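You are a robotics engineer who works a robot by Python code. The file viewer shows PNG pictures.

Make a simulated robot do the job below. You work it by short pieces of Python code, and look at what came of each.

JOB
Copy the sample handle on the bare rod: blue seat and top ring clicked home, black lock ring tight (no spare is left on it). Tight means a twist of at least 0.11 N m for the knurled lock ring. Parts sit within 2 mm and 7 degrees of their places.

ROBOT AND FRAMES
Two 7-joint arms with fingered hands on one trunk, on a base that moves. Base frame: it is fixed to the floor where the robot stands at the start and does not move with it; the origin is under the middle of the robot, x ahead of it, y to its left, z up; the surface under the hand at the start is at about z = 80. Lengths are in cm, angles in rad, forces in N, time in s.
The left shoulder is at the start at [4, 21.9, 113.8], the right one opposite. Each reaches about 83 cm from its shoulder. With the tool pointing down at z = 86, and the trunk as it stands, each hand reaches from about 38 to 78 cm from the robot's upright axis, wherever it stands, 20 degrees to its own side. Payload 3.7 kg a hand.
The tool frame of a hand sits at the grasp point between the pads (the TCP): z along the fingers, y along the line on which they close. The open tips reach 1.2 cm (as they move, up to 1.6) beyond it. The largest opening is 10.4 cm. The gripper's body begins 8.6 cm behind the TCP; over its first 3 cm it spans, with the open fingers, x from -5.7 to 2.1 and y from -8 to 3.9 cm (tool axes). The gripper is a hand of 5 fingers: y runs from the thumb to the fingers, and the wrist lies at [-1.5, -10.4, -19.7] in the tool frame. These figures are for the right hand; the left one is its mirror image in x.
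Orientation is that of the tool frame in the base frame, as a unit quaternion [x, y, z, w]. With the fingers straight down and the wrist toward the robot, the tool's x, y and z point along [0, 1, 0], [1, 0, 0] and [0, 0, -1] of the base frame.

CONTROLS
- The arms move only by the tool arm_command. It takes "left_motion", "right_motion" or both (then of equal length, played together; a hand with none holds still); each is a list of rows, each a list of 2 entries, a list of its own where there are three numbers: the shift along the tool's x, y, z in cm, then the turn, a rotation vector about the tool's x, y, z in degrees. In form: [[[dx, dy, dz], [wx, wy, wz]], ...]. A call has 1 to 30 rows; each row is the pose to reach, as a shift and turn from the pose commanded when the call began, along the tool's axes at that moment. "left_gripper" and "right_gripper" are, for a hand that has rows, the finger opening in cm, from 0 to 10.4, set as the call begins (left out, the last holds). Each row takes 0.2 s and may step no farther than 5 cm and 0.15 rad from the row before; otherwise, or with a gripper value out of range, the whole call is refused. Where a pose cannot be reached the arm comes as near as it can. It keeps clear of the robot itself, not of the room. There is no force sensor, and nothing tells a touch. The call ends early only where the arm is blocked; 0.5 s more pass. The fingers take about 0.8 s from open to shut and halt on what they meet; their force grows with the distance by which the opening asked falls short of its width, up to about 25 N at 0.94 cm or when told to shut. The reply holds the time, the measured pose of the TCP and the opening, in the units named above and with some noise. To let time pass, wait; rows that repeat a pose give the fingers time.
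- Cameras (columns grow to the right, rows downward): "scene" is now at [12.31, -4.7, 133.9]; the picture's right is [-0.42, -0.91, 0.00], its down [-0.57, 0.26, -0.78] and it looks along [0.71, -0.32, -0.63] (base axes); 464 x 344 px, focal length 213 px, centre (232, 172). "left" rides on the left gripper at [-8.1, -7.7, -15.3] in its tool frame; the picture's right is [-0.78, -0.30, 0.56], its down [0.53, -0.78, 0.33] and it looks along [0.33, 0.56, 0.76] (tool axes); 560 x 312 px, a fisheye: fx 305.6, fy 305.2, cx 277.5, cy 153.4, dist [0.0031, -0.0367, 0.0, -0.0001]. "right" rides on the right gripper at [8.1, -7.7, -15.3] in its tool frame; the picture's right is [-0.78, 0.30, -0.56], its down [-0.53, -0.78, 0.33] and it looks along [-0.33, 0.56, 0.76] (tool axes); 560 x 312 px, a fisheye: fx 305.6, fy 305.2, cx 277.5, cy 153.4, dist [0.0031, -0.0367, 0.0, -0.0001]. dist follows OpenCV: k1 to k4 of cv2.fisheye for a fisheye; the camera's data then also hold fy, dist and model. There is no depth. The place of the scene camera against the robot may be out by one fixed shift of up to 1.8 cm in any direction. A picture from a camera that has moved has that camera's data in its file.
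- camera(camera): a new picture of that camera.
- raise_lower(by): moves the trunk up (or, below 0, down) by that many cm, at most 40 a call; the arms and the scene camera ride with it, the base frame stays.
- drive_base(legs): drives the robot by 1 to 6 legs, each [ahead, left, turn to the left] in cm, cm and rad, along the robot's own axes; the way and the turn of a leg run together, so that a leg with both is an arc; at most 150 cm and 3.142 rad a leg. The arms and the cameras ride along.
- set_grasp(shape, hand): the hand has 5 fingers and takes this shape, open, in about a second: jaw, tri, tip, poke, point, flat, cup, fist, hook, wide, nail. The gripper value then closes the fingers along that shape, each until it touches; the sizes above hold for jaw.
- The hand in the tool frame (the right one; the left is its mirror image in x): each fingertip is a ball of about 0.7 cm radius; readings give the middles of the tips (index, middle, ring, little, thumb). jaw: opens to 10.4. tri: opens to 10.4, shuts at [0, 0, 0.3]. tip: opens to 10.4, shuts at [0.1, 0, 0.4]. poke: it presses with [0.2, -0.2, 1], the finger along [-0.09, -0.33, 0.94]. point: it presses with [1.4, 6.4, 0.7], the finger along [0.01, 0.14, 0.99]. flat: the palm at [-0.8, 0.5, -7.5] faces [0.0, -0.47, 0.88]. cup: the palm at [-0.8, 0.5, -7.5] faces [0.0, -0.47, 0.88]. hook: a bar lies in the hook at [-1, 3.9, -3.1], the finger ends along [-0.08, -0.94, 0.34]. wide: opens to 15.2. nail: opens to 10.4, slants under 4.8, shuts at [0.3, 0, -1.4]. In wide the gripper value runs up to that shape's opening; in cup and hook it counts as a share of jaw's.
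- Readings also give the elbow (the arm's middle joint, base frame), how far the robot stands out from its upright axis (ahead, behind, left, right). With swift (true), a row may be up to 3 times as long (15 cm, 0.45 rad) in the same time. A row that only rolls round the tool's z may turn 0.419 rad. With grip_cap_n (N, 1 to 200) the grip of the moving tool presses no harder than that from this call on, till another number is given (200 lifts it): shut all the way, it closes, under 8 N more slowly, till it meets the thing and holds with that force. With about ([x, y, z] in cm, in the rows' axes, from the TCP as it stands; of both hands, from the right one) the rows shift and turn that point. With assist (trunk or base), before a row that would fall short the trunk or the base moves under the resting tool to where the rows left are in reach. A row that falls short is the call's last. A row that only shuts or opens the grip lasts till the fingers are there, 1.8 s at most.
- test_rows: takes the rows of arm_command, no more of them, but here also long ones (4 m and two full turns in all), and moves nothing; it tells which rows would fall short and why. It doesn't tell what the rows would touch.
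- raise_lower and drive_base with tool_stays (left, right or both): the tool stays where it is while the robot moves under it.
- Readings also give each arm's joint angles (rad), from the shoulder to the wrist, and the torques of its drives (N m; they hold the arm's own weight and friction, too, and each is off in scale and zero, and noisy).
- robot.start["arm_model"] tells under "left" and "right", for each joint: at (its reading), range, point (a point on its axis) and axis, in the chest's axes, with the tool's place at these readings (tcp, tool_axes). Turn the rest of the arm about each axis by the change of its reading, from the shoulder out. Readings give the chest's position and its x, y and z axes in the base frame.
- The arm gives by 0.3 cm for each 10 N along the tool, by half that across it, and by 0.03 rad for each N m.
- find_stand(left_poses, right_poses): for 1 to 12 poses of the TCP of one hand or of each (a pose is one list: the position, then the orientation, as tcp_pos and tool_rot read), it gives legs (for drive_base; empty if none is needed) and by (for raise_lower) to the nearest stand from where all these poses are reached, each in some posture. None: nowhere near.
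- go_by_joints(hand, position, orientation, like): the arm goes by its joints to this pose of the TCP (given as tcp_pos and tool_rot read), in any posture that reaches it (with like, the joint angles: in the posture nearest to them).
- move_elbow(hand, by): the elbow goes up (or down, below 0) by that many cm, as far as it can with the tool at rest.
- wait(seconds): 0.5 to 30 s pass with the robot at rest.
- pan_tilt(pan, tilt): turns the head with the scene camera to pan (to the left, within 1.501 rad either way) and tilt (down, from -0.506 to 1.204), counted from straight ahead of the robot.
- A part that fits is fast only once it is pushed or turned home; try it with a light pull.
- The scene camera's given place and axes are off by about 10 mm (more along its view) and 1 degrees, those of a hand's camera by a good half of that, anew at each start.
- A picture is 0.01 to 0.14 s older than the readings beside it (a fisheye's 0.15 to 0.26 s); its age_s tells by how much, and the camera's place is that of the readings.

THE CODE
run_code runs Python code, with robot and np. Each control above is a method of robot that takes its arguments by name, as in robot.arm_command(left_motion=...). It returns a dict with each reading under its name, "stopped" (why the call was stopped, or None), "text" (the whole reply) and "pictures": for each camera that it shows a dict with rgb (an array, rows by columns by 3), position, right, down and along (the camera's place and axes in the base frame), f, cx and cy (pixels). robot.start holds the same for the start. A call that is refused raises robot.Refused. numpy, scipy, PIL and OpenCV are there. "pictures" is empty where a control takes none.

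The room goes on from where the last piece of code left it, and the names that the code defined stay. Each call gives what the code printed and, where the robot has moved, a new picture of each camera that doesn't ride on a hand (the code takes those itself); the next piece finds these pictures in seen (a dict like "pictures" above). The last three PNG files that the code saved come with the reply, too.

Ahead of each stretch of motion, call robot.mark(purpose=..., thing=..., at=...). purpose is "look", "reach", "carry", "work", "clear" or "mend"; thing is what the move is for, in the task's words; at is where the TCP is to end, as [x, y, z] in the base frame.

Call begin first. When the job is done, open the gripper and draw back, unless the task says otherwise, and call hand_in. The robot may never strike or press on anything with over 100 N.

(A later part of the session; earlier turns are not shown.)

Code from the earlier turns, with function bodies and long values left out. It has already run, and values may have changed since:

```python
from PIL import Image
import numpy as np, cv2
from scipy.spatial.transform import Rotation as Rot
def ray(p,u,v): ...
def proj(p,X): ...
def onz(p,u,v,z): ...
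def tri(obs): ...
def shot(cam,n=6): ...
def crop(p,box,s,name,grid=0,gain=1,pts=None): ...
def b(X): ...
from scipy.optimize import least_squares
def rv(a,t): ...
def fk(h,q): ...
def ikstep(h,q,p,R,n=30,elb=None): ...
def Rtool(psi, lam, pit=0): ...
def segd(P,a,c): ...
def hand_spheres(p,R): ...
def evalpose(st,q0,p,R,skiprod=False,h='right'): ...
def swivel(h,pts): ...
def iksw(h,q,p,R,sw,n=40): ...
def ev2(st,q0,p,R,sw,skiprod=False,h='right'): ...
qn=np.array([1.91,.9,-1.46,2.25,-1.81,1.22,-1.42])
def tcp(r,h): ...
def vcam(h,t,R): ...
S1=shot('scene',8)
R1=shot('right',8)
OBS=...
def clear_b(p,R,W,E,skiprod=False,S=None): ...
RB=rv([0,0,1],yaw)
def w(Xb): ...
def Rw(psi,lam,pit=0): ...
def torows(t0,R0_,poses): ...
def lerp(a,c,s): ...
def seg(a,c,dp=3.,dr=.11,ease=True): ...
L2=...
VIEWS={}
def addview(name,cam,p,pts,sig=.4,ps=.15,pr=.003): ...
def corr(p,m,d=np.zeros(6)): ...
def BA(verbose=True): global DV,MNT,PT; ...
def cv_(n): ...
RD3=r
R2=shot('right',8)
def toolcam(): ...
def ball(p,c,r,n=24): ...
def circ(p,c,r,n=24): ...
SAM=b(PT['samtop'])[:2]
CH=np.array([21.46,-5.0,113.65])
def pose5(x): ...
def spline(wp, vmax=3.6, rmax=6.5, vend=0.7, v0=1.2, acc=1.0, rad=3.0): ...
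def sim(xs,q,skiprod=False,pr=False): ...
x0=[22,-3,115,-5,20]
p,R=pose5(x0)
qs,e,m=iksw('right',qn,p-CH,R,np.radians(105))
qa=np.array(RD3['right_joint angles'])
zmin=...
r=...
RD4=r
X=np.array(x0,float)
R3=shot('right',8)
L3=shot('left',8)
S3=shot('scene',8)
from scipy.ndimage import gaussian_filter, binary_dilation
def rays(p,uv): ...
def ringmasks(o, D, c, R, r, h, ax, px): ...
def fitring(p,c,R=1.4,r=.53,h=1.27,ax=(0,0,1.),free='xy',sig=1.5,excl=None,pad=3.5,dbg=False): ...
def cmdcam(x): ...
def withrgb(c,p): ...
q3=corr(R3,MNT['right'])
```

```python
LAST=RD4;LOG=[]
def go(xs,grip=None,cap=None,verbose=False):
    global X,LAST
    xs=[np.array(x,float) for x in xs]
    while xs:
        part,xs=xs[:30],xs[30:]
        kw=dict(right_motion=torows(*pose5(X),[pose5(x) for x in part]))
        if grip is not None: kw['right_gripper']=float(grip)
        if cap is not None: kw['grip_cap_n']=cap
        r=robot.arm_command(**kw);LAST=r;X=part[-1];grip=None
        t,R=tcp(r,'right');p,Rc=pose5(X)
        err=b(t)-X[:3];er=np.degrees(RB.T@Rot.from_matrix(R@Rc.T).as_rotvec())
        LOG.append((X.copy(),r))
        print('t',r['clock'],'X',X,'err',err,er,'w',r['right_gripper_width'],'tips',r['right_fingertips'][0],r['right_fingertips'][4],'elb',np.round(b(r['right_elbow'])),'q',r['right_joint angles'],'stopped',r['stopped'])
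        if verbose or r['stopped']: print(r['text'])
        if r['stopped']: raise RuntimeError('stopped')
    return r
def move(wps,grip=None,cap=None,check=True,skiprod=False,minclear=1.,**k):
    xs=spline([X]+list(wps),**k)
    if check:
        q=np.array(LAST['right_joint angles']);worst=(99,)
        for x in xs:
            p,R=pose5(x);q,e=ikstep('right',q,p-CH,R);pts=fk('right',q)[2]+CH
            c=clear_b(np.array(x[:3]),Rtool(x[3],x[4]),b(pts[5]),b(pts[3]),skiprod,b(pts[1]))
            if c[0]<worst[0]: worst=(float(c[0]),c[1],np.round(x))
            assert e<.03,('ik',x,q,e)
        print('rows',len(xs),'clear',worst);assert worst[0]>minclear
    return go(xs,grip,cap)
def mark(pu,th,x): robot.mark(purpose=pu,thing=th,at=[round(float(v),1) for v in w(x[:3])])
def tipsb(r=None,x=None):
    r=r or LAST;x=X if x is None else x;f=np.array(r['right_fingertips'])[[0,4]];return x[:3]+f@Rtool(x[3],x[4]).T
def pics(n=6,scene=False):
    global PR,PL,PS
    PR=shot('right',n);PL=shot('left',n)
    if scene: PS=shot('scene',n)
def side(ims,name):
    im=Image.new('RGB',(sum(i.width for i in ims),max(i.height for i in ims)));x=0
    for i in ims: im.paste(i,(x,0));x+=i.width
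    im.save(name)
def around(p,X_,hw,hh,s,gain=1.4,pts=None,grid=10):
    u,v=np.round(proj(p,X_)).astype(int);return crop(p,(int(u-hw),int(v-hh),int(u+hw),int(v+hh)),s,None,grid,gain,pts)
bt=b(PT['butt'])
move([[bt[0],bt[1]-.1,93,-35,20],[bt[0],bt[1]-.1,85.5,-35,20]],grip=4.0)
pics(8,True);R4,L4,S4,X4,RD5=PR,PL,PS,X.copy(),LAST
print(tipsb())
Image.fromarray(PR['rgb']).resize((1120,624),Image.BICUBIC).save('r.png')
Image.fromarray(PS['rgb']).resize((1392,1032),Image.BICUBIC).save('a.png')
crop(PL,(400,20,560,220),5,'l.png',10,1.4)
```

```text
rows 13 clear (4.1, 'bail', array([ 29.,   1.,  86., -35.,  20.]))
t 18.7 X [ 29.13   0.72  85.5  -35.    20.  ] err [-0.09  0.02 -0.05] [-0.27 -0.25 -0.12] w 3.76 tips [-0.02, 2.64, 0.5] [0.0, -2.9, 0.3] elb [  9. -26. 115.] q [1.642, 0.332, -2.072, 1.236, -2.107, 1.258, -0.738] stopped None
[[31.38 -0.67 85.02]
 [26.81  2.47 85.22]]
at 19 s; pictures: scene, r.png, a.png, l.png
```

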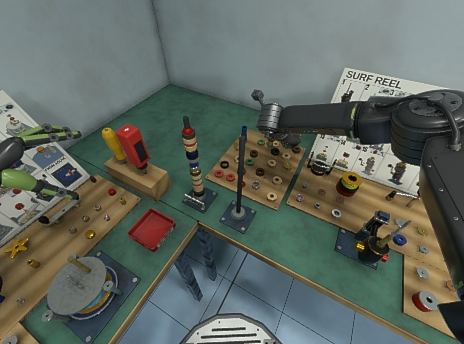

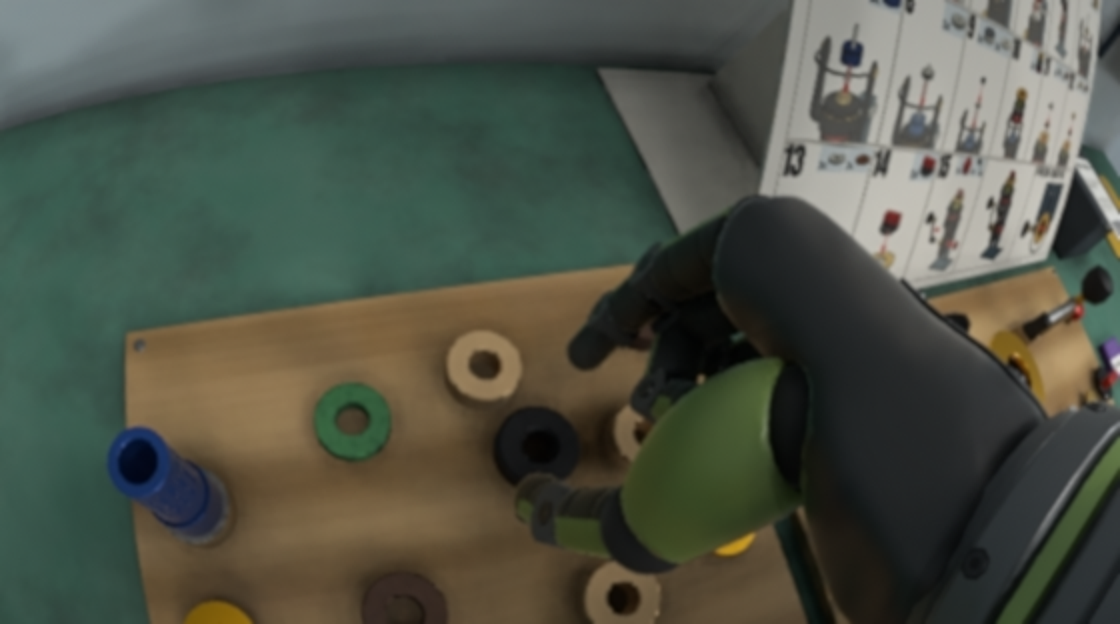

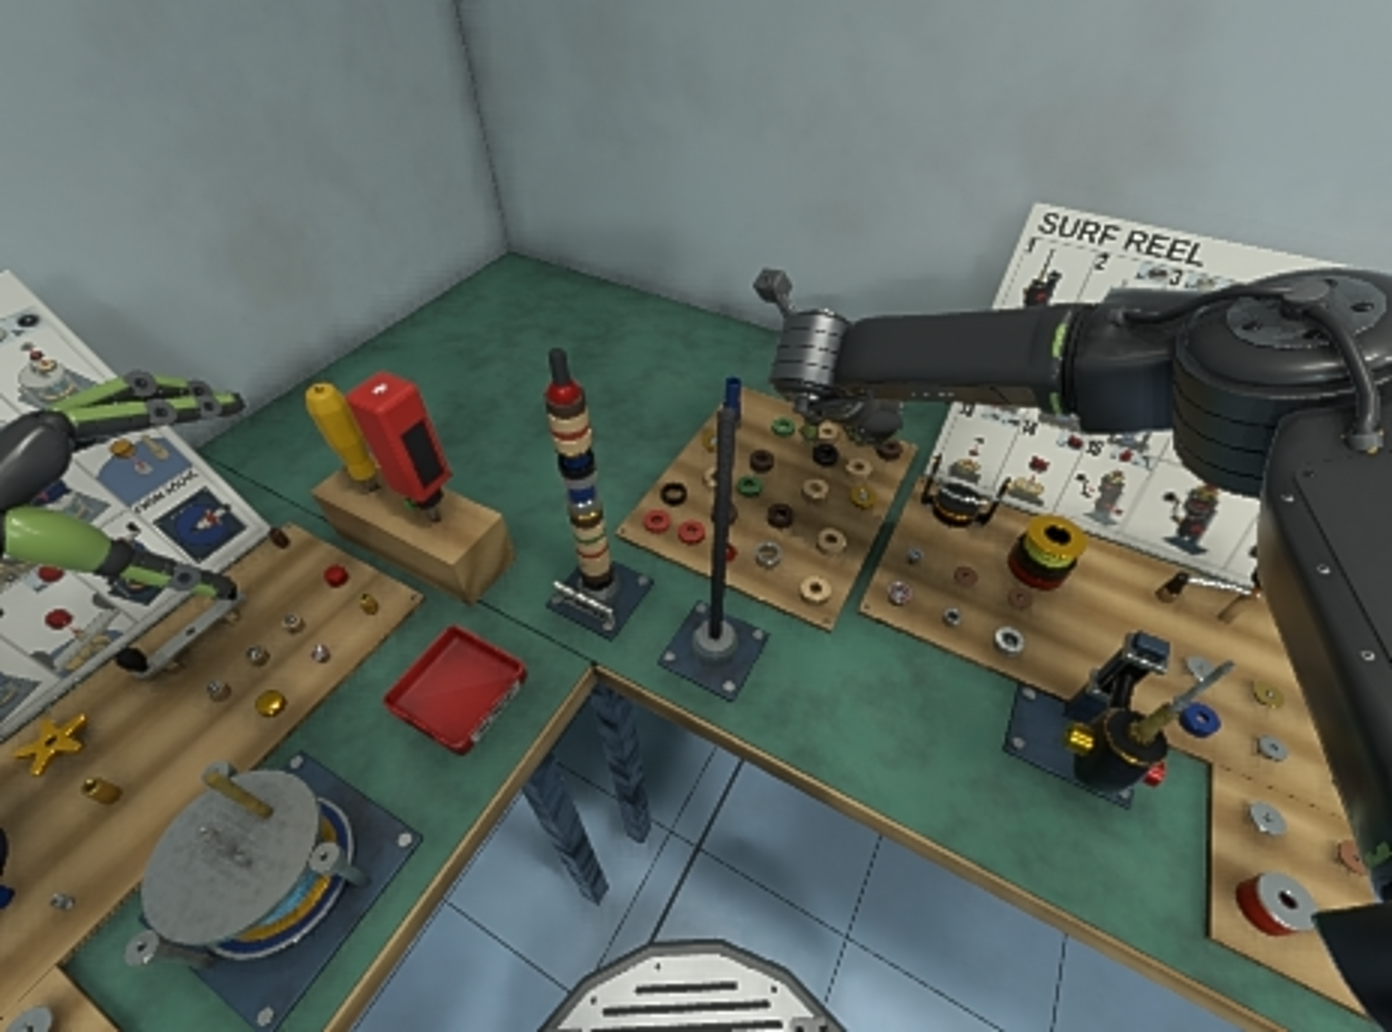

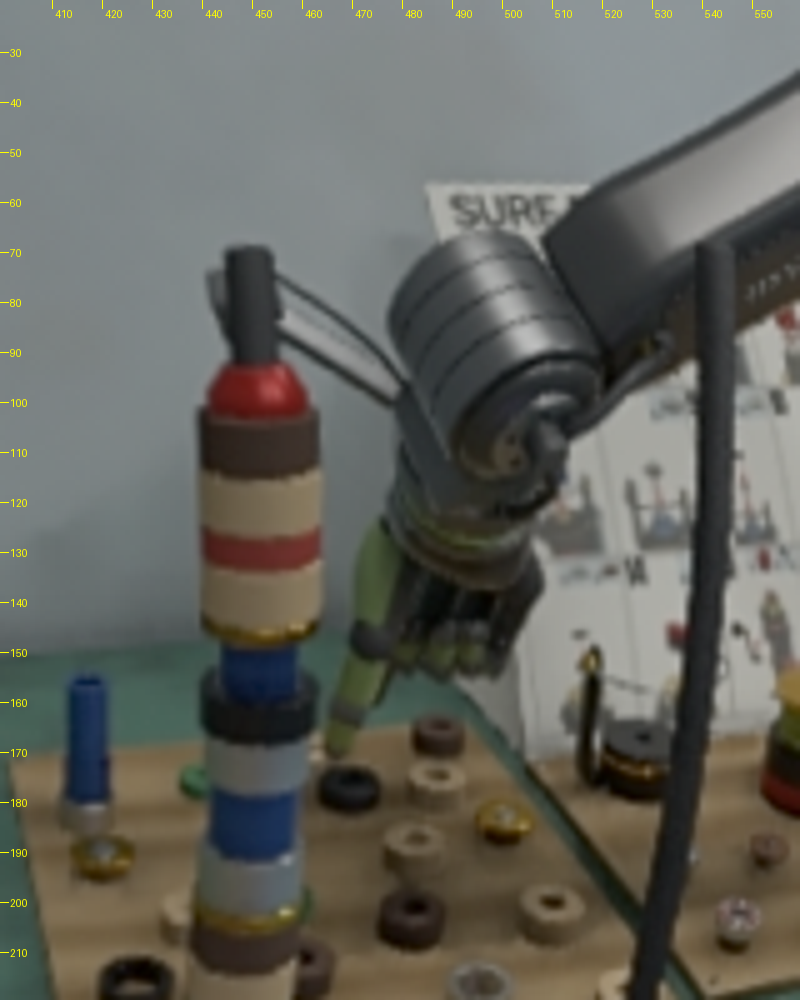

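```python
q4=corr(R4,MNT['right'])
def lin(p,g=2.2): p=dict(p);p['rgb']=255*(p['rgb']/255.)**g*2;return p
for g in(1,2.2):
  for sig in(1,1.3,1.7):
    o=[]
    for k,h in dict(green2=.8,cork6=1.27).items():
        f=fitring(lin(q4,g) if g>1 else q4,PT[k],h=h,free='xyRr',sig=sig);o+=[k,f['c']-PT[k],round(f['R'],2),round(f['r'],2),round(f['rms'],2)]
    print(g,sig,*o)
tc=toolcam();ft=np.array(RD5['right_fingertips'])[[0,4]]
pts=np.vstack([ball(tc,f,.7) for f in ft]+[circ(q4,PT[k],rr) for k in('butt','cork6','cork4','green2','brown3') for rr in(1.4,.55)])
crop(R4,(150,150,340,312),6,'r.png',10,1.6,pts);print(proj(tc,ft))
crop(R4,(45,155,130,285),8,'a.png',10,1.6)
crop(R4,(240,155,330,285),8,'b.png',10,1.8)
```

```text
1 1 green2 [-0.25 -0.1   0.  ] 1.42 0.65 3.92 cork6 [-0.2   0.05  0.  ] 1.42 0.62 5.57
1 1.3 green2 [-0.25 -0.1   0.  ] 1.43 0.64 4.14 cork6 [-0.2   0.04  0.  ] 1.42 0.61 5.89
1 1.7 green2 [-0.25 -0.1   0.  ] 1.44 0.64 4.6 cork6 [-0.2   0.04  0.  ] 1.44 0.61 6.73
2.2 1 green2 [-0.24 -0.1   0.  ] 1.44 0.65 3.76 cork6 [-0.19  0.05  0.  ] 1.4 0.65 6.62
2.2 1.3 green2 [-0.24 -0.1   0.  ] 1.45 0.65 3.89 cork6 [-0.19  0.04  0.  ] 1.4 0.65 7.21
2.2 1.7 green2 [-0.24 -0.1   0.  ] 1.46 0.65 4.31 cork6 [-0.19  0.04  0.  ] 1.41 0.65 8.46
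[[290.2  173.56]
 [266.16 247.24]]
at 19 s; pictures: r.png, a.png, b.png
```

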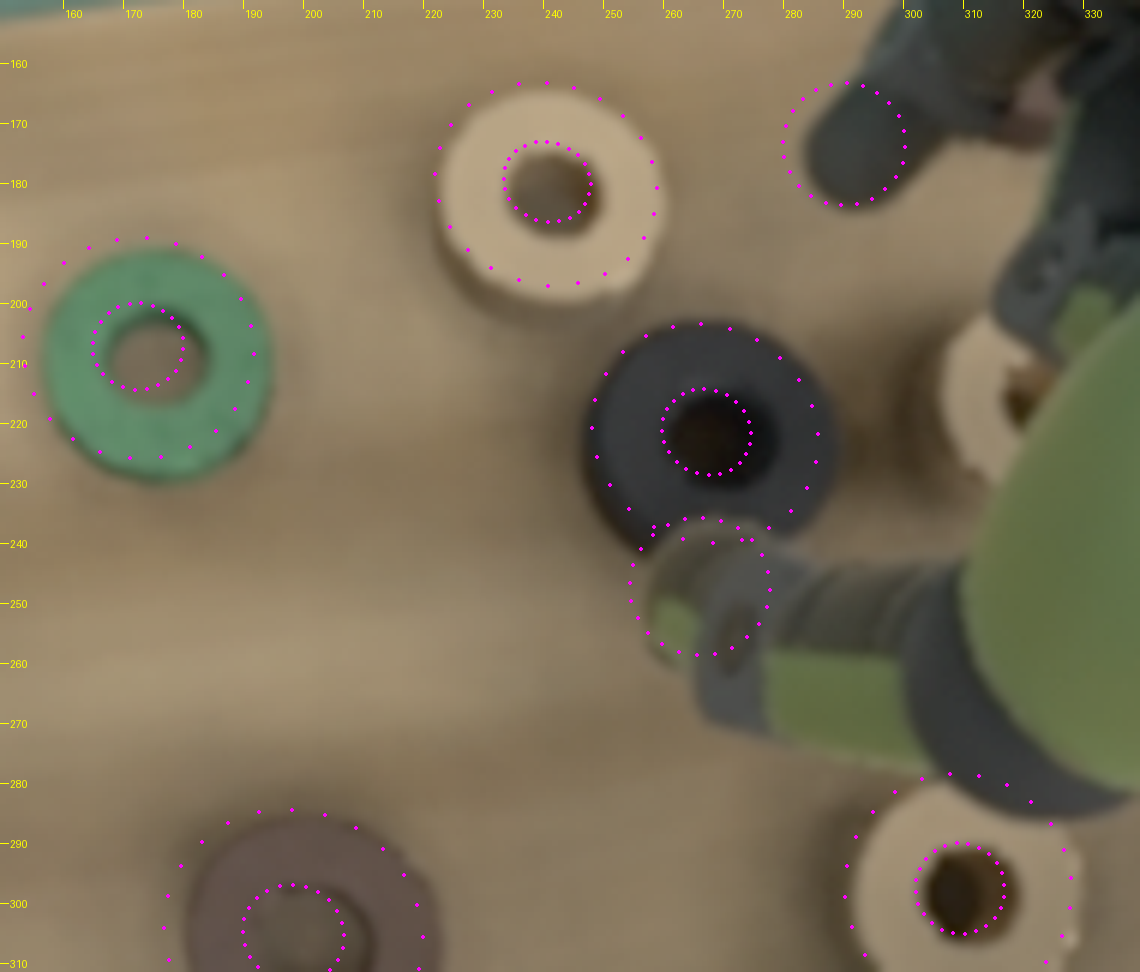

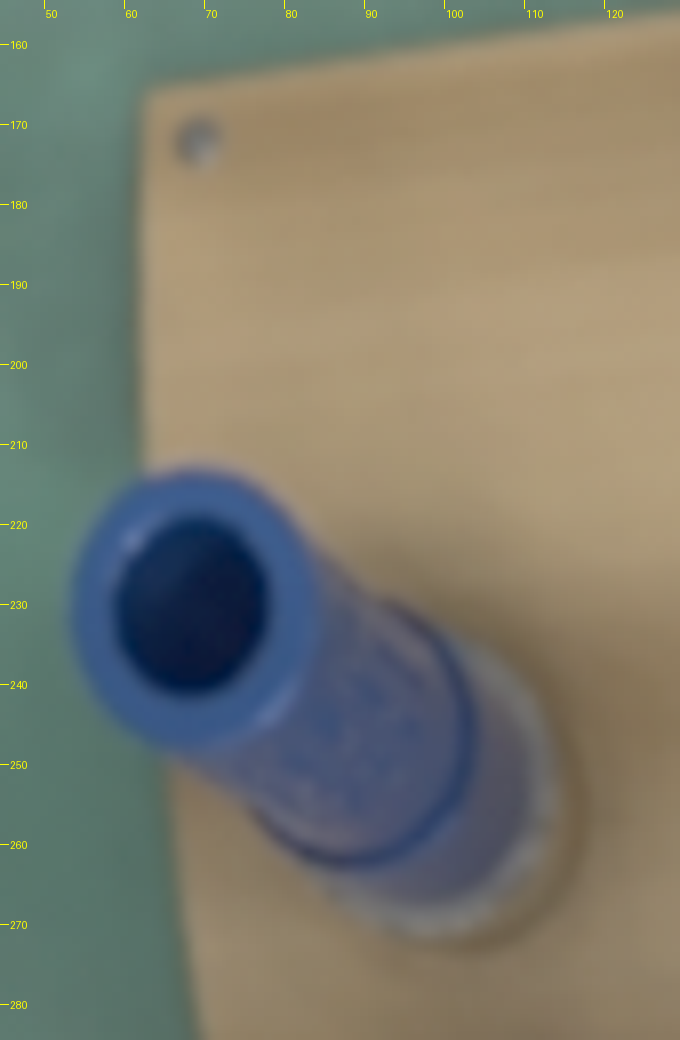

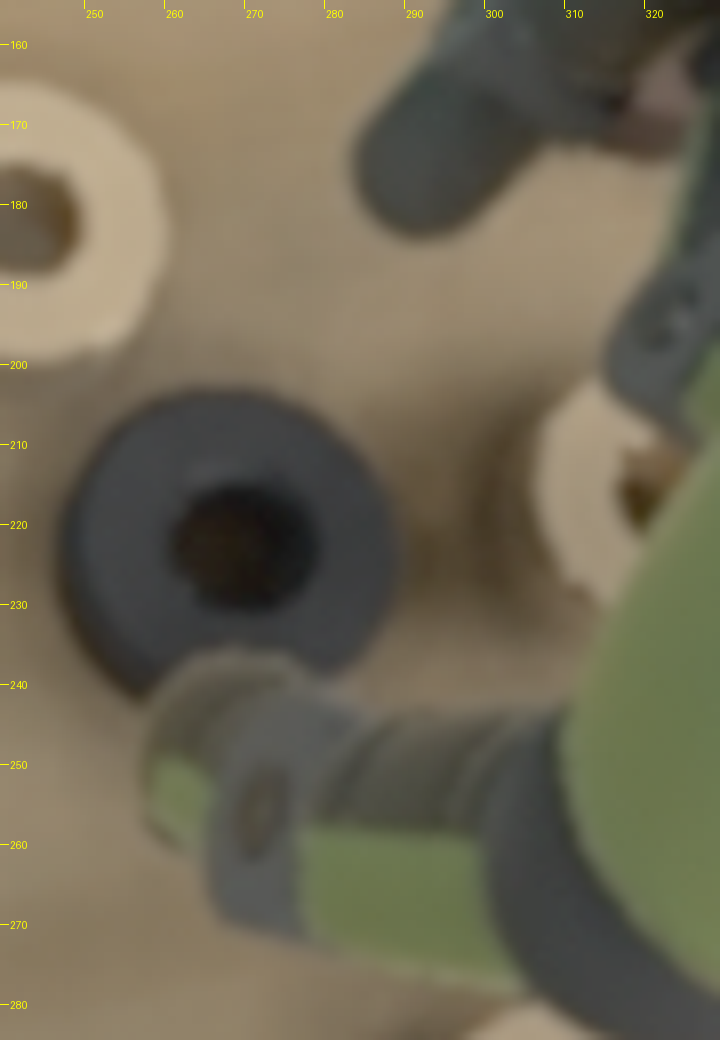

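```python
print(R1['position'],R2['position'],L2['position'],L3['position'],L4['position'],S1['position'],S3['position'],S4['position'])
print(R4['position']-cmdcam(X4)['position'],R4['along']-cmdcam(X4)['along'])
HT=dict(butt=1.05,green1=.8,green2=.8,red1=.8,red2=.8,lock=.9,hood=1.2,top=1.0,gold1=.3,gold2=.3)
def autopts(q,keys,sig=1.0):
    d={}
    for k in keys:
        f=fitring(q,PT[k],R=1.5 if k=='butt' else 1.4,r=.6,h=HT.get(k,1.27),sig=sig);d[k]=tuple(f['uv'])
    return d
d=autopts(q3,['butt','cork6','cork5','cork4','cork3','brown4','brown3','brown2','brown1','green1','green2']);d.update(gold1=(139.7,228),gold2=(247.3,264.7),seat=(145.5,190.3),wFL=(153.2,167.3),wFR=(274.5,207.5));addview('R3','right',R3,d,.5)
d=autopts(q4,['cork6','green2']);d.update(butt=(269.9,222.8),seat=(68.4,230.3),wFL=(69.4,172.4),cork4=(311.3,298.7),brown3=(202.3,306.3));addview('R4','right',R4,d,.4);print(d)
TIPOBS=[(np.array(RD5['right_fingertips'][0]),(292.2,175.5),.8),(np.array(RD5['right_fingertips'][4]),(269.2,248),1.),(np.array(RD3['right_fingertips'][0]),(305.5,140),1.5),(np.array(RD3['right_fingertips'][4]),(252.5,298.5),2)]
GROUPS=[['bNL','bNR','bFR','bFL','sNL','sNR','sFR','sFL'],['wNL','wNR','wFL','wFR'],['rodtop','samtop'],['cork%d'%i for i in range(1,7)]+['brown%d'%i for i in range(1,5)]]
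def BA(verbose=True):
    global PT,MNT,DV
    names=sorted({k for v in VIEWS.values() for k in v['pts']});vn=list(VIEWS);cams=['left','right','scene']
    X0=[]
    for k in names:
        o=[(v['p'],*v['pts'][k]) for v in VIEWS.values() if k in v['pts']]
        X0.append(PT[k] if k in PT else tri(o)[0])
    ix={k:i for i,k in enumerate(names)};nv=len(vn);tc0=vcam('right',np.zeros(3),np.eye(3))
    def un(x): return x[:18].reshape(3,6),x[18:18+6*nv].reshape(nv,6),x[18+6*nv:].reshape(-1,3)
    def res(x,out=None):
        m,dv,X=un(x);r=[]
        for i,n in enumerate(vn):
            v=VIEWS[n];q=corr(v['p'],m[cams.index(v['cam'])],dv[i])
            e=proj(q,X[[ix[k] for k in v['pts']]])-np.array(list(v['pts'].values()))
            if out is not None: out[n]=e
            r+=[e.ravel()/v['sig'],dv[i,:3]/v['ps'],dv[i,3:]/v['pr']]
        r+=[m[0,:3]/.35,m[0,3:]/.007,m[1,:3]/.35,m[1,3:]/.007,m[2,:3]/.9,m[2,3:]/.012]
        tc=corr(tc0,m[1])
        for f,uv,sg in TIPOBS:
            r.append((proj(tc,f)-uv)/sg)
            if out is not None: print('tip',proj(tc,f)-uv)
        for g in GROUPS:
            z=X[[ix[k] for k in g if k in ix],2];r.append((z-z.mean())/.02)
        r.append((X[ix['rodtop'],:2]-X[ix['rodbase'],:2])/.03)
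        return np.concatenate(r)
    x0=np.r_[np.ravel([MNT[c] for c in cams]),np.ravel([DV.get(n,np.zeros(6)) for n in vn]),np.ravel(X0)]
    s=least_squares(res,x0,loss='soft_l1',f_scale=2,x_scale='jac')
    m,dv,X=un(s.x);PT=dict(zip(names,X));MNT=dict(zip(cams,m));DV=dict(zip(vn,dv));out={};res(s.x,out)
    for n in vn: print(n,'rms',round(np.sqrt((out[n]**2).mean()),2),DV[n][:3],np.degrees(DV[n][3:]),[(k,np.round(e,1)) for k,e in zip(VIEWS[n]['pts'],out[n]) if np.abs(e).max()>2.5*VIEWS[n]['sig']])
    for c in cams: print(c,MNT[c][:3],np.degrees(MNT[c][3:]))
    C=np.linalg.pinv(s.jac.T@s.jac);sd=np.sqrt(np.diag(C));print('sd mount R',sd[6:9],np.degrees(sd[9:12]),'sd butt',un(sd)[2][ix['butt']])
    for k in names:
        if verbose or k in('butt','rodtop','rodbase','wFL','cork4'): print(k,b(PT[k]))
BA(False)
```

```text
[ 52.77 -26.84 139.09] [ 52.63 -26.76 139.34] [ 44.68  26.75 113.12] [ 44.9   26.79 113.05] [ 44.92  26.81 113.04] [ 33.47  -5.31 132.08] [ 33.52  -5.17 131.96] [ 33.59  -5.12 132.15]
[-0.12  0.   -0.27] [ 0.   -0.01  0.  ]
{'cork6': (np.float64(242.12377097008596), np.float64(181.97814764358583)), 'green2': (np.float64(175.65866866455735), np.float64(208.84096516524886)), 'butt': (269.9, 222.8), 'seat': (68.4, 230.3), 'wFL': (69.4, 172.4), 'cork4': (311.3, 298.7), 'brown3': (202.3, 306.3)}
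tip [ 0.3  -0.14]
tip [-0.33  0.99]
tip [-1.47 -1.26]
tip [ 1.07 -2.96]
L0 rms 0.14 [-0.01 -0.01  0.01] [0.   0.03 0.02] []
L2 rms 0.18 [ 0.09  0.02 -0.06] [0.01 0.02 0.07] []
R1 rms 0.15 [-0.06  0.01  0.01] [-0.03  0.   -0.05] []
S1 rms 0.15 [-0.03 -0.02  0.08] [-0.    0.03 -0.01] []
R0 rms 0.3 [-0.04 -0.05  0.01] [-0.05  0.02 -0.02] []
S0 rms 0.17 [ 0.01  0.   -0.05] [-0.03 -0.03 -0.01] []
R3 rms 0.25 [ 0.02 -0.05 -0.14] [-0.02  0.    0.03] []
R4 rms 0.09 [0.02 0.11 0.14] [ 0.08 -0.02  0.  ] []
left [-0.13  0.21  0.59] [-0.44 -0.29 -0.14]
right [-0.44 -0.02 -0.48] [-0.23 -0.1  -0.09]
scene [ 0.34  0.08 -2.42] [0.07 0.46 0.08]
sd mount R [0.07 0.07 0.17] [0.15 0.16 0.17] sd butt [0.14 0.14 0.22]
butt [29.13  0.87 81.86]
cork4 [22.91 -0.36 82.01]
rodbase [ 0.09  0.35 82.82]
rodtop [  0.1    0.34 108.8 ]
wFL [36.1  15.91 80.87]
at 19 s; pictures: none, as the robot has not moved
```

```python
def rcam(p=None,x=None):
    c=corr(cmdcam(X if x is None else x),MNT['right']);c['rgb']=(PR if p is None else p)['rgb'];return c
PC=np.array([0,-.1,.4])
def tcp_for(cb,psi,lam,pc=PC): return np.r_[np.array(cb)-Rtool(psi,lam)@pc,psi,lam]
c=b(onz(rcam(),269.9,222.8,81.86));print(c,b(PT['butt']))
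xg=tcp_for([c[0],c[1],81.55],-35,20);print(xg)
move([xg+[0,0,2,0,0],xg],vend=.4,rad=1)
pics(6);print(tipsb())
a=around(rcam(),w(X[:3]),60,60,6,1.8);Lq=corr(PL,MNT['left']);l=around(Lq,w(X[:3]),22,24,15,1.6)
side([a,l],'a.png')
```

```text
[29.21  0.84 81.86] [29.13  0.87 81.86]
[ 29.22   0.67  81.93 -35.    20.  ]
rows 3 clear (2.5, 'bail', array([ 29.,   1.,  82., -35.,  20.]))
t 19.7 X [ 29.22   0.67  81.93 -35.    20.  ] err [ 0.02 -0.02  0.02] [-0.11 -0.26 -0.11] w 3.76 tips [-0.02, 2.64, 0.5] [0.0, -2.9, 0.3] elb [  9. -26. 113.] q [1.576, 0.309, -2.087, 1.178, -2.142, 1.211, -0.714] stopped None
[[31.47 -0.72 81.45]
 [26.9   2.42 81.64]]
at 20 s; pictures: scene, a.png
```

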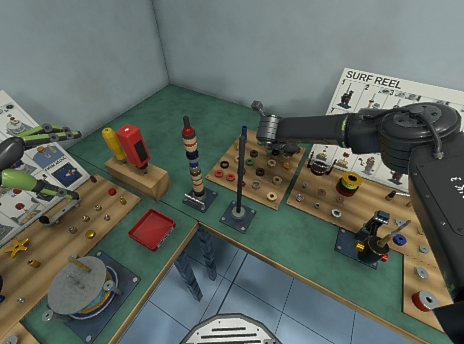

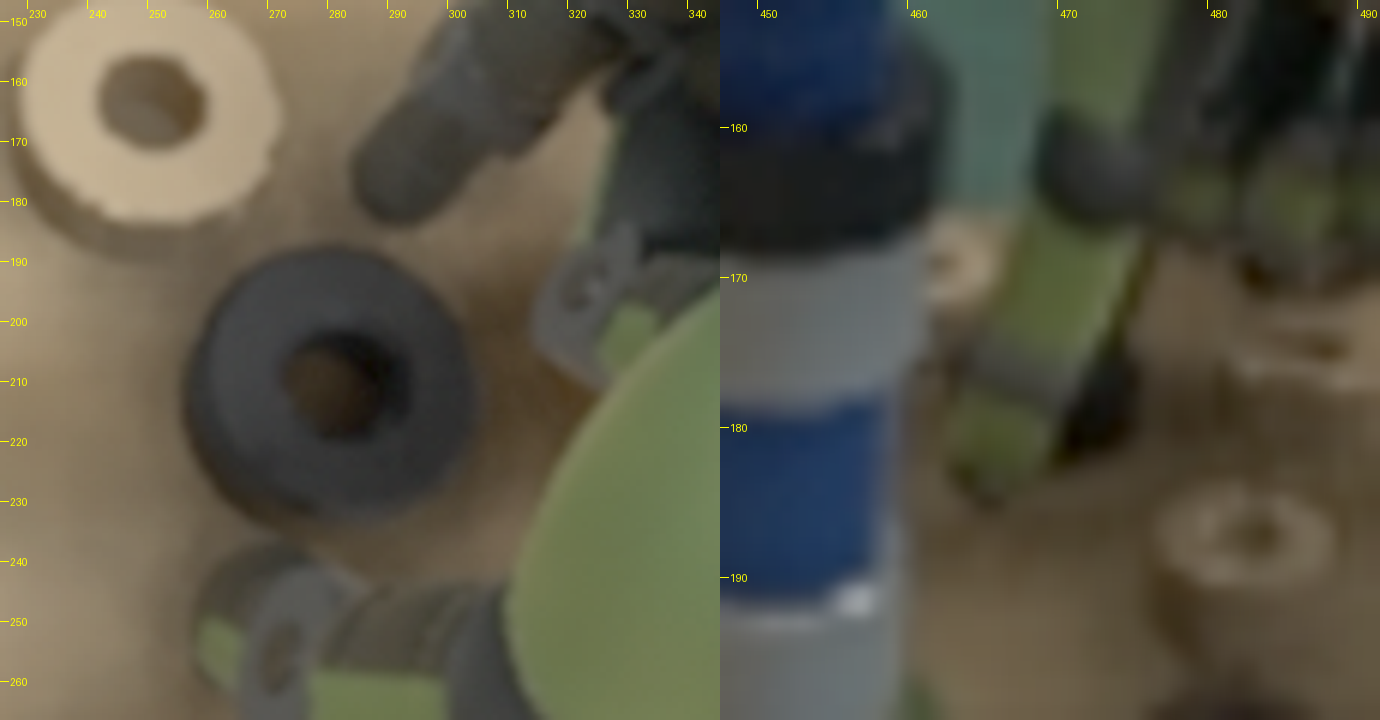

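```python
R5=PR;X5=X.copy();f=fitring(rcam(),w([c[0],c[1],81.86]),R=1.45,r=.62,h=1.05,free='xyRr',sig=1);print(b(f['c']),f['R'],f['r'],f['uv'])
go([X],grip=0,cap=8,verbose=True)
pics(6);print(tipsb())
a=around(rcam(),w(X[:3]),60,60,6,1.8);Lq=corr(PL,MNT['left']);l=around(Lq,w(X[:3]),22,24,15,1.6)
side([a,l],'a.png')
```

```text
[29.07  0.84 81.86] 1.5720577990638585 0.6692212873176072 [283.45 209.93]
t 21.2 X [ 29.22   0.67  81.93 -35.    20.  ] err [-0.12  0.2   0.12] [ 0.22 -0.11 -0.05] w 2.56 tips [0.05, 1.81, 0.44] [0.07, -2.26, 0.31] elb [  9. -26. 113.] q [1.576, 0.311, -2.086, 1.18, -2.142, 1.208, -0.714] stopped None
clock: 21.2
left_tcp_pos: [61.21, 24.07, 104.16]
left_tool_rot: [0.713, 0.562, 0.004, 0.42]
left_gripper_width: 10.39
left_shape: jaw
left_fingertips: [[-0.62, 5.81, 0.28], [1.1, 5.87, 0.39], [2.81, 6.04, -0.01], [4.27, 5.68, -1.89], [0.0, -5.95, 0.17]]
left_joint angles: [1.752, 1.93, -1.868, 2.34, 2.107, -0.14, -0.187]
left_joint torques: [3.17, -2.31, 5.99, 1.08, -0.04, 1.14, -0.06]
left_elbow: [16.4, 47.17, 111.5]
right_tcp_pos: [87.37, -23.26, 82.05]
right_tool_rot: [0.964, 0.2, 0.172, -0.036]
right_gripper_width: 2.56
right_shape: tip
right_fingertips: [[0.05, 1.81, 0.44], [-0.92, -0.4, -5.25], [-2.44, -0.76, -6.02], [-3.65, -0.73, -6.63], [0.07, -2.26, 0.31]]
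right_joint angles: [1.576, 0.311, -2.086, 1.18, -2.142, 1.208, -0.714]
right_joint torques: [11.02, 0.93, 2.92, -1.83, -0.77, 0.23, -0.01]
right_elbow: [56.38, -35.35, 112.96]
right joints allow a turn about the tool's z of: [0.873, -2.793]
trunk travel left (down, up): [-37.5, 9.7]
robot x, y, heading: [21.46, -5.12, 0.001]
stands out: [67.9, 36.0, 59.1, 37.7]
chest position: [21.58, -4.71, 113.82]
chest axes: [[1.0, -0.0023, -0.0008], [0.0023, 1.0, -0.0016], [0.0008, 0.0016, 1.0]]
head pan, tilt: [-0.031, 0.85]
[[30.81 -0.21 81.53]
 [27.47  2.11 81.66]]
at 21 s; pictures: scene, a.png
```

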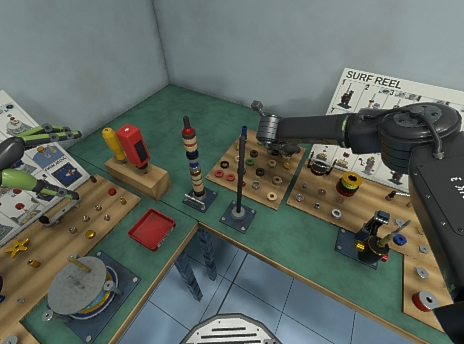

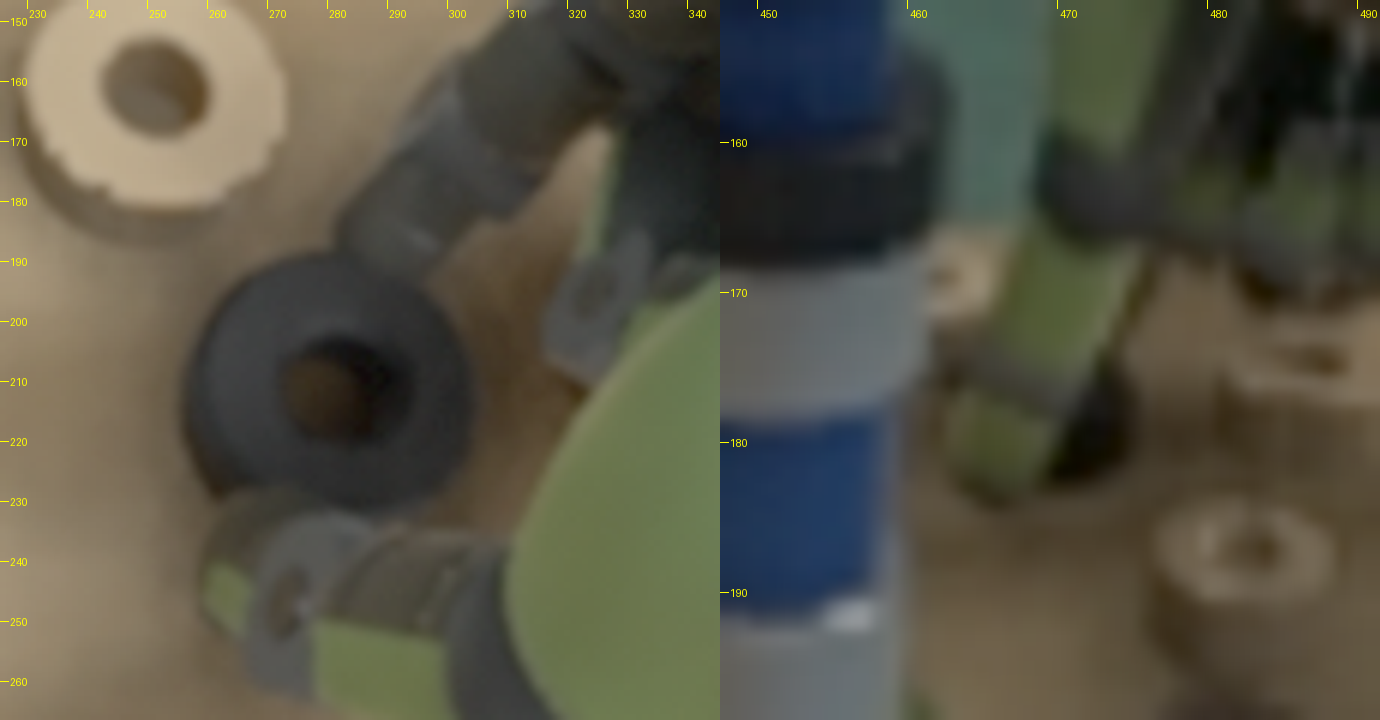

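```python
OBS['sample']=((*SAM,80),(*SAM,105.5),1.5)
def hand_spheres(p,R):
    loc=[(8.1,-7.7,-15.6,2.3),(5,-8,-15.5,1.5),(2.5,-8.5,-15.5,2),(-1.5,-10.4,-19.7,4.8),(-1.5,-7,-15,4),(-1.8,-3,-10.5,4),(-1.8,1,-9,3.5),(0,3,-5,1.5),(-3.8,2,-4.5,1.8),(0,-4,-5,1.7)]
    return [(p+R@np.array(l[:3]),l[3]) for l in loc]
ROD=b(PT['rodtop'])[:2];ZT=PT['rodtop'][2]
f=fitring(rcam(),w([c[0],c[1],81.86]),R=1.55,r=.65,h=1.05,free='xy',sig=1);print(b(f['c']),f['uv'])
rt=Rtool(X[3],X[4]).T@(b(f['c'])-X[:3]);print('ring top in tool',rt)
xh=tcp_for([*ROD,ZT+1.05+.9],15,20,rt);print(xh)
mark('carry','black butt ring onto the bare rod',xh)
move([X+[0,0,8,0,0],[9,-1,113.5,10,20],xh+[0,0,2,0,0],xh],v0=.7,rad=[4,6,1.5],vend=.5)
pics(8,True);R6,L6,S6,X6,RD6=PR,PL,PS,X.copy(),LAST
a=around(rcam(),w(X[:3]),60,60,6,1.8);Lq=corr(PL,MNT['left']);l=around(Lq,w(X[:3])-[0,0,0],17,30,12,1.6);Sq=corr(PS,MNT['scene']);s=around(Sq,w(X[:3]),20,30,12,1.4)
side([a,l,s],'a.png');Image.fromarray(PR['rgb']).resize((1120,624),Image.BICUBIC).save('r.png')
```

```text
[29.02  0.9  81.86] [282.8  210.94]
ring top in tool [ 0.05 -0.3   0.09]
[  0.41   0.34 110.82  15.    20.  ]
rows 20 clear (3.3, 'bail', array([ 29.,   1.,  83., -35.,  20.]))
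t 25.6 X [  0.41   0.34 110.82  15.    20.  ] err [-0.09 -0.04  0.03] [-0.06 -0.1   0.06] w 2.51 tips [0.0, 1.8, 0.44] [-0.06, -2.3, 0.32] elb [  5. -37. 131.] q [2.265, 0.581, -1.726, 2.176, -1.688, 1.351, -1.103] stopped None
at 26 s; pictures: scene, a.png, r.png
```

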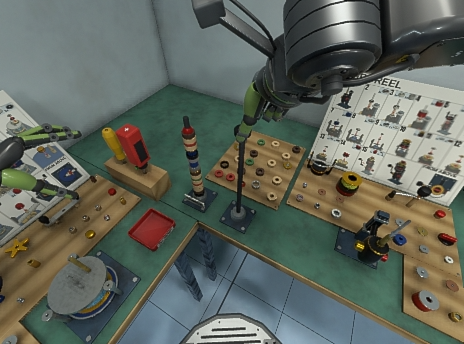

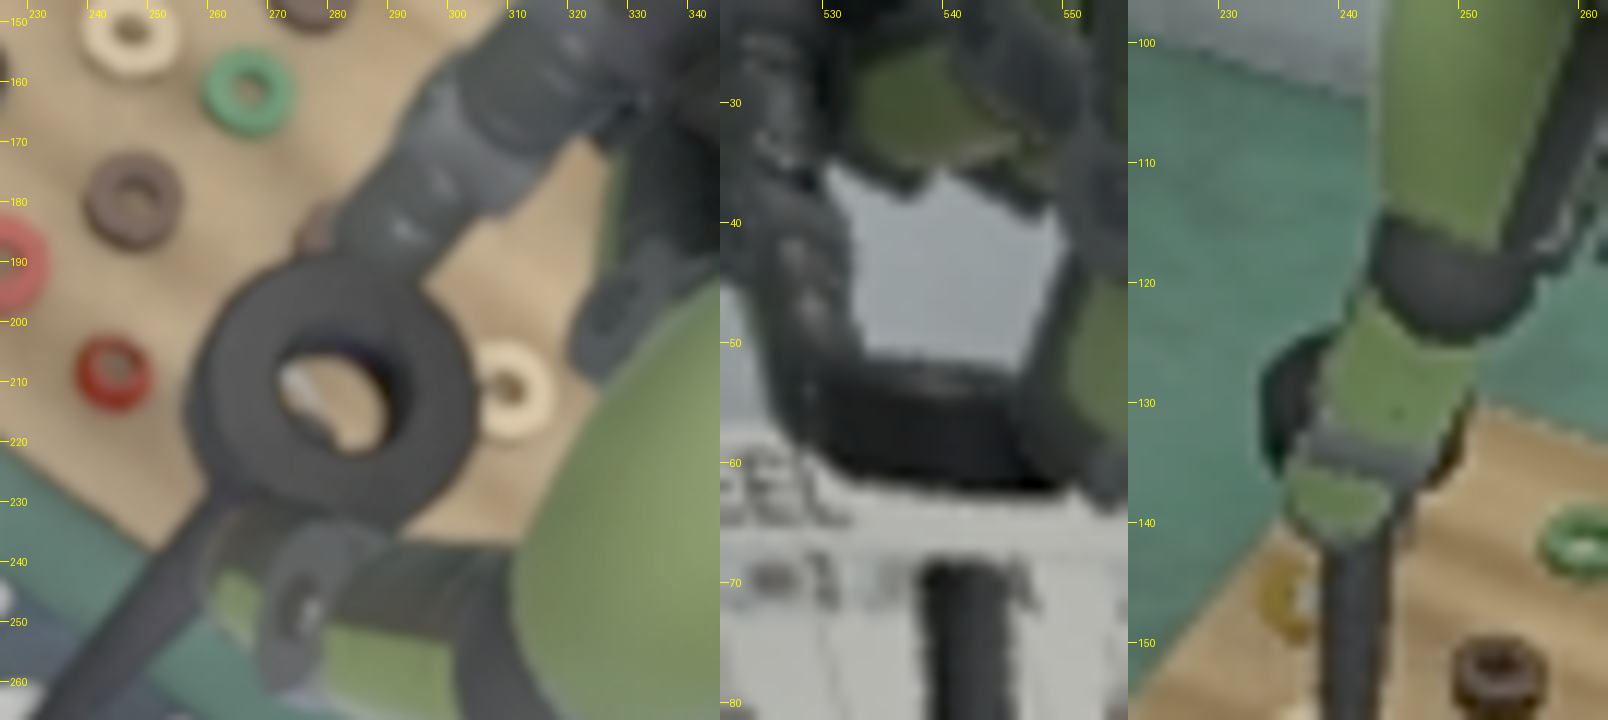

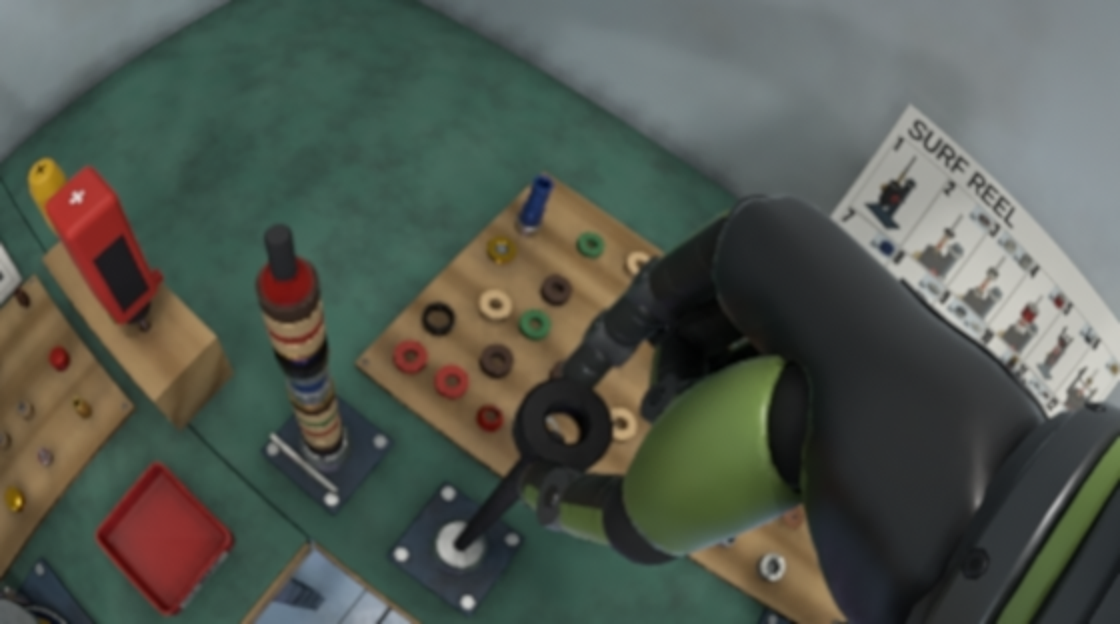

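```python
q6=corr(R6,MNT['right'])
keys=['bNL','bNR','bFR','bFL','sNL','sNR','sFR','samtop','rodbase','rodtop','wNL','seat','gold1','lock','top']
pts=np.array([proj(q6,PT[k]) for k in keys]);print(dict(zip(keys,np.round(pts,1).tolist())))
crop(R6,(120,185,310,312),7,'a.png',10,1.6,pts)
crop(R6,(115,80,300,200),7,'b.png',10,1.6,pts)
```

```text
{'bNL': [201.3, 276.3], 'bNR': [234.6, 300.2], 'bFR': [256.8, 268.6], 'bFL': [224.6, 245.8], 'sNL': [137.0, 224.0], 'sNR': [166.2, 249.0], 'sFR': [190.5, 219.8], 'samtop': [141.0, 115.5], 'rodbase': [230.7, 271.3], 'rodtop': [276.3, 219.2], 'wNL': [183.2, 180.2], 'seat': [271.9, 91.1], 'gold1': [251.2, 123.8], 'lock': [219.8, 158.1], 'top': [246.3, 207.0]}
at 26 s; pictures: a.png, b.png
```

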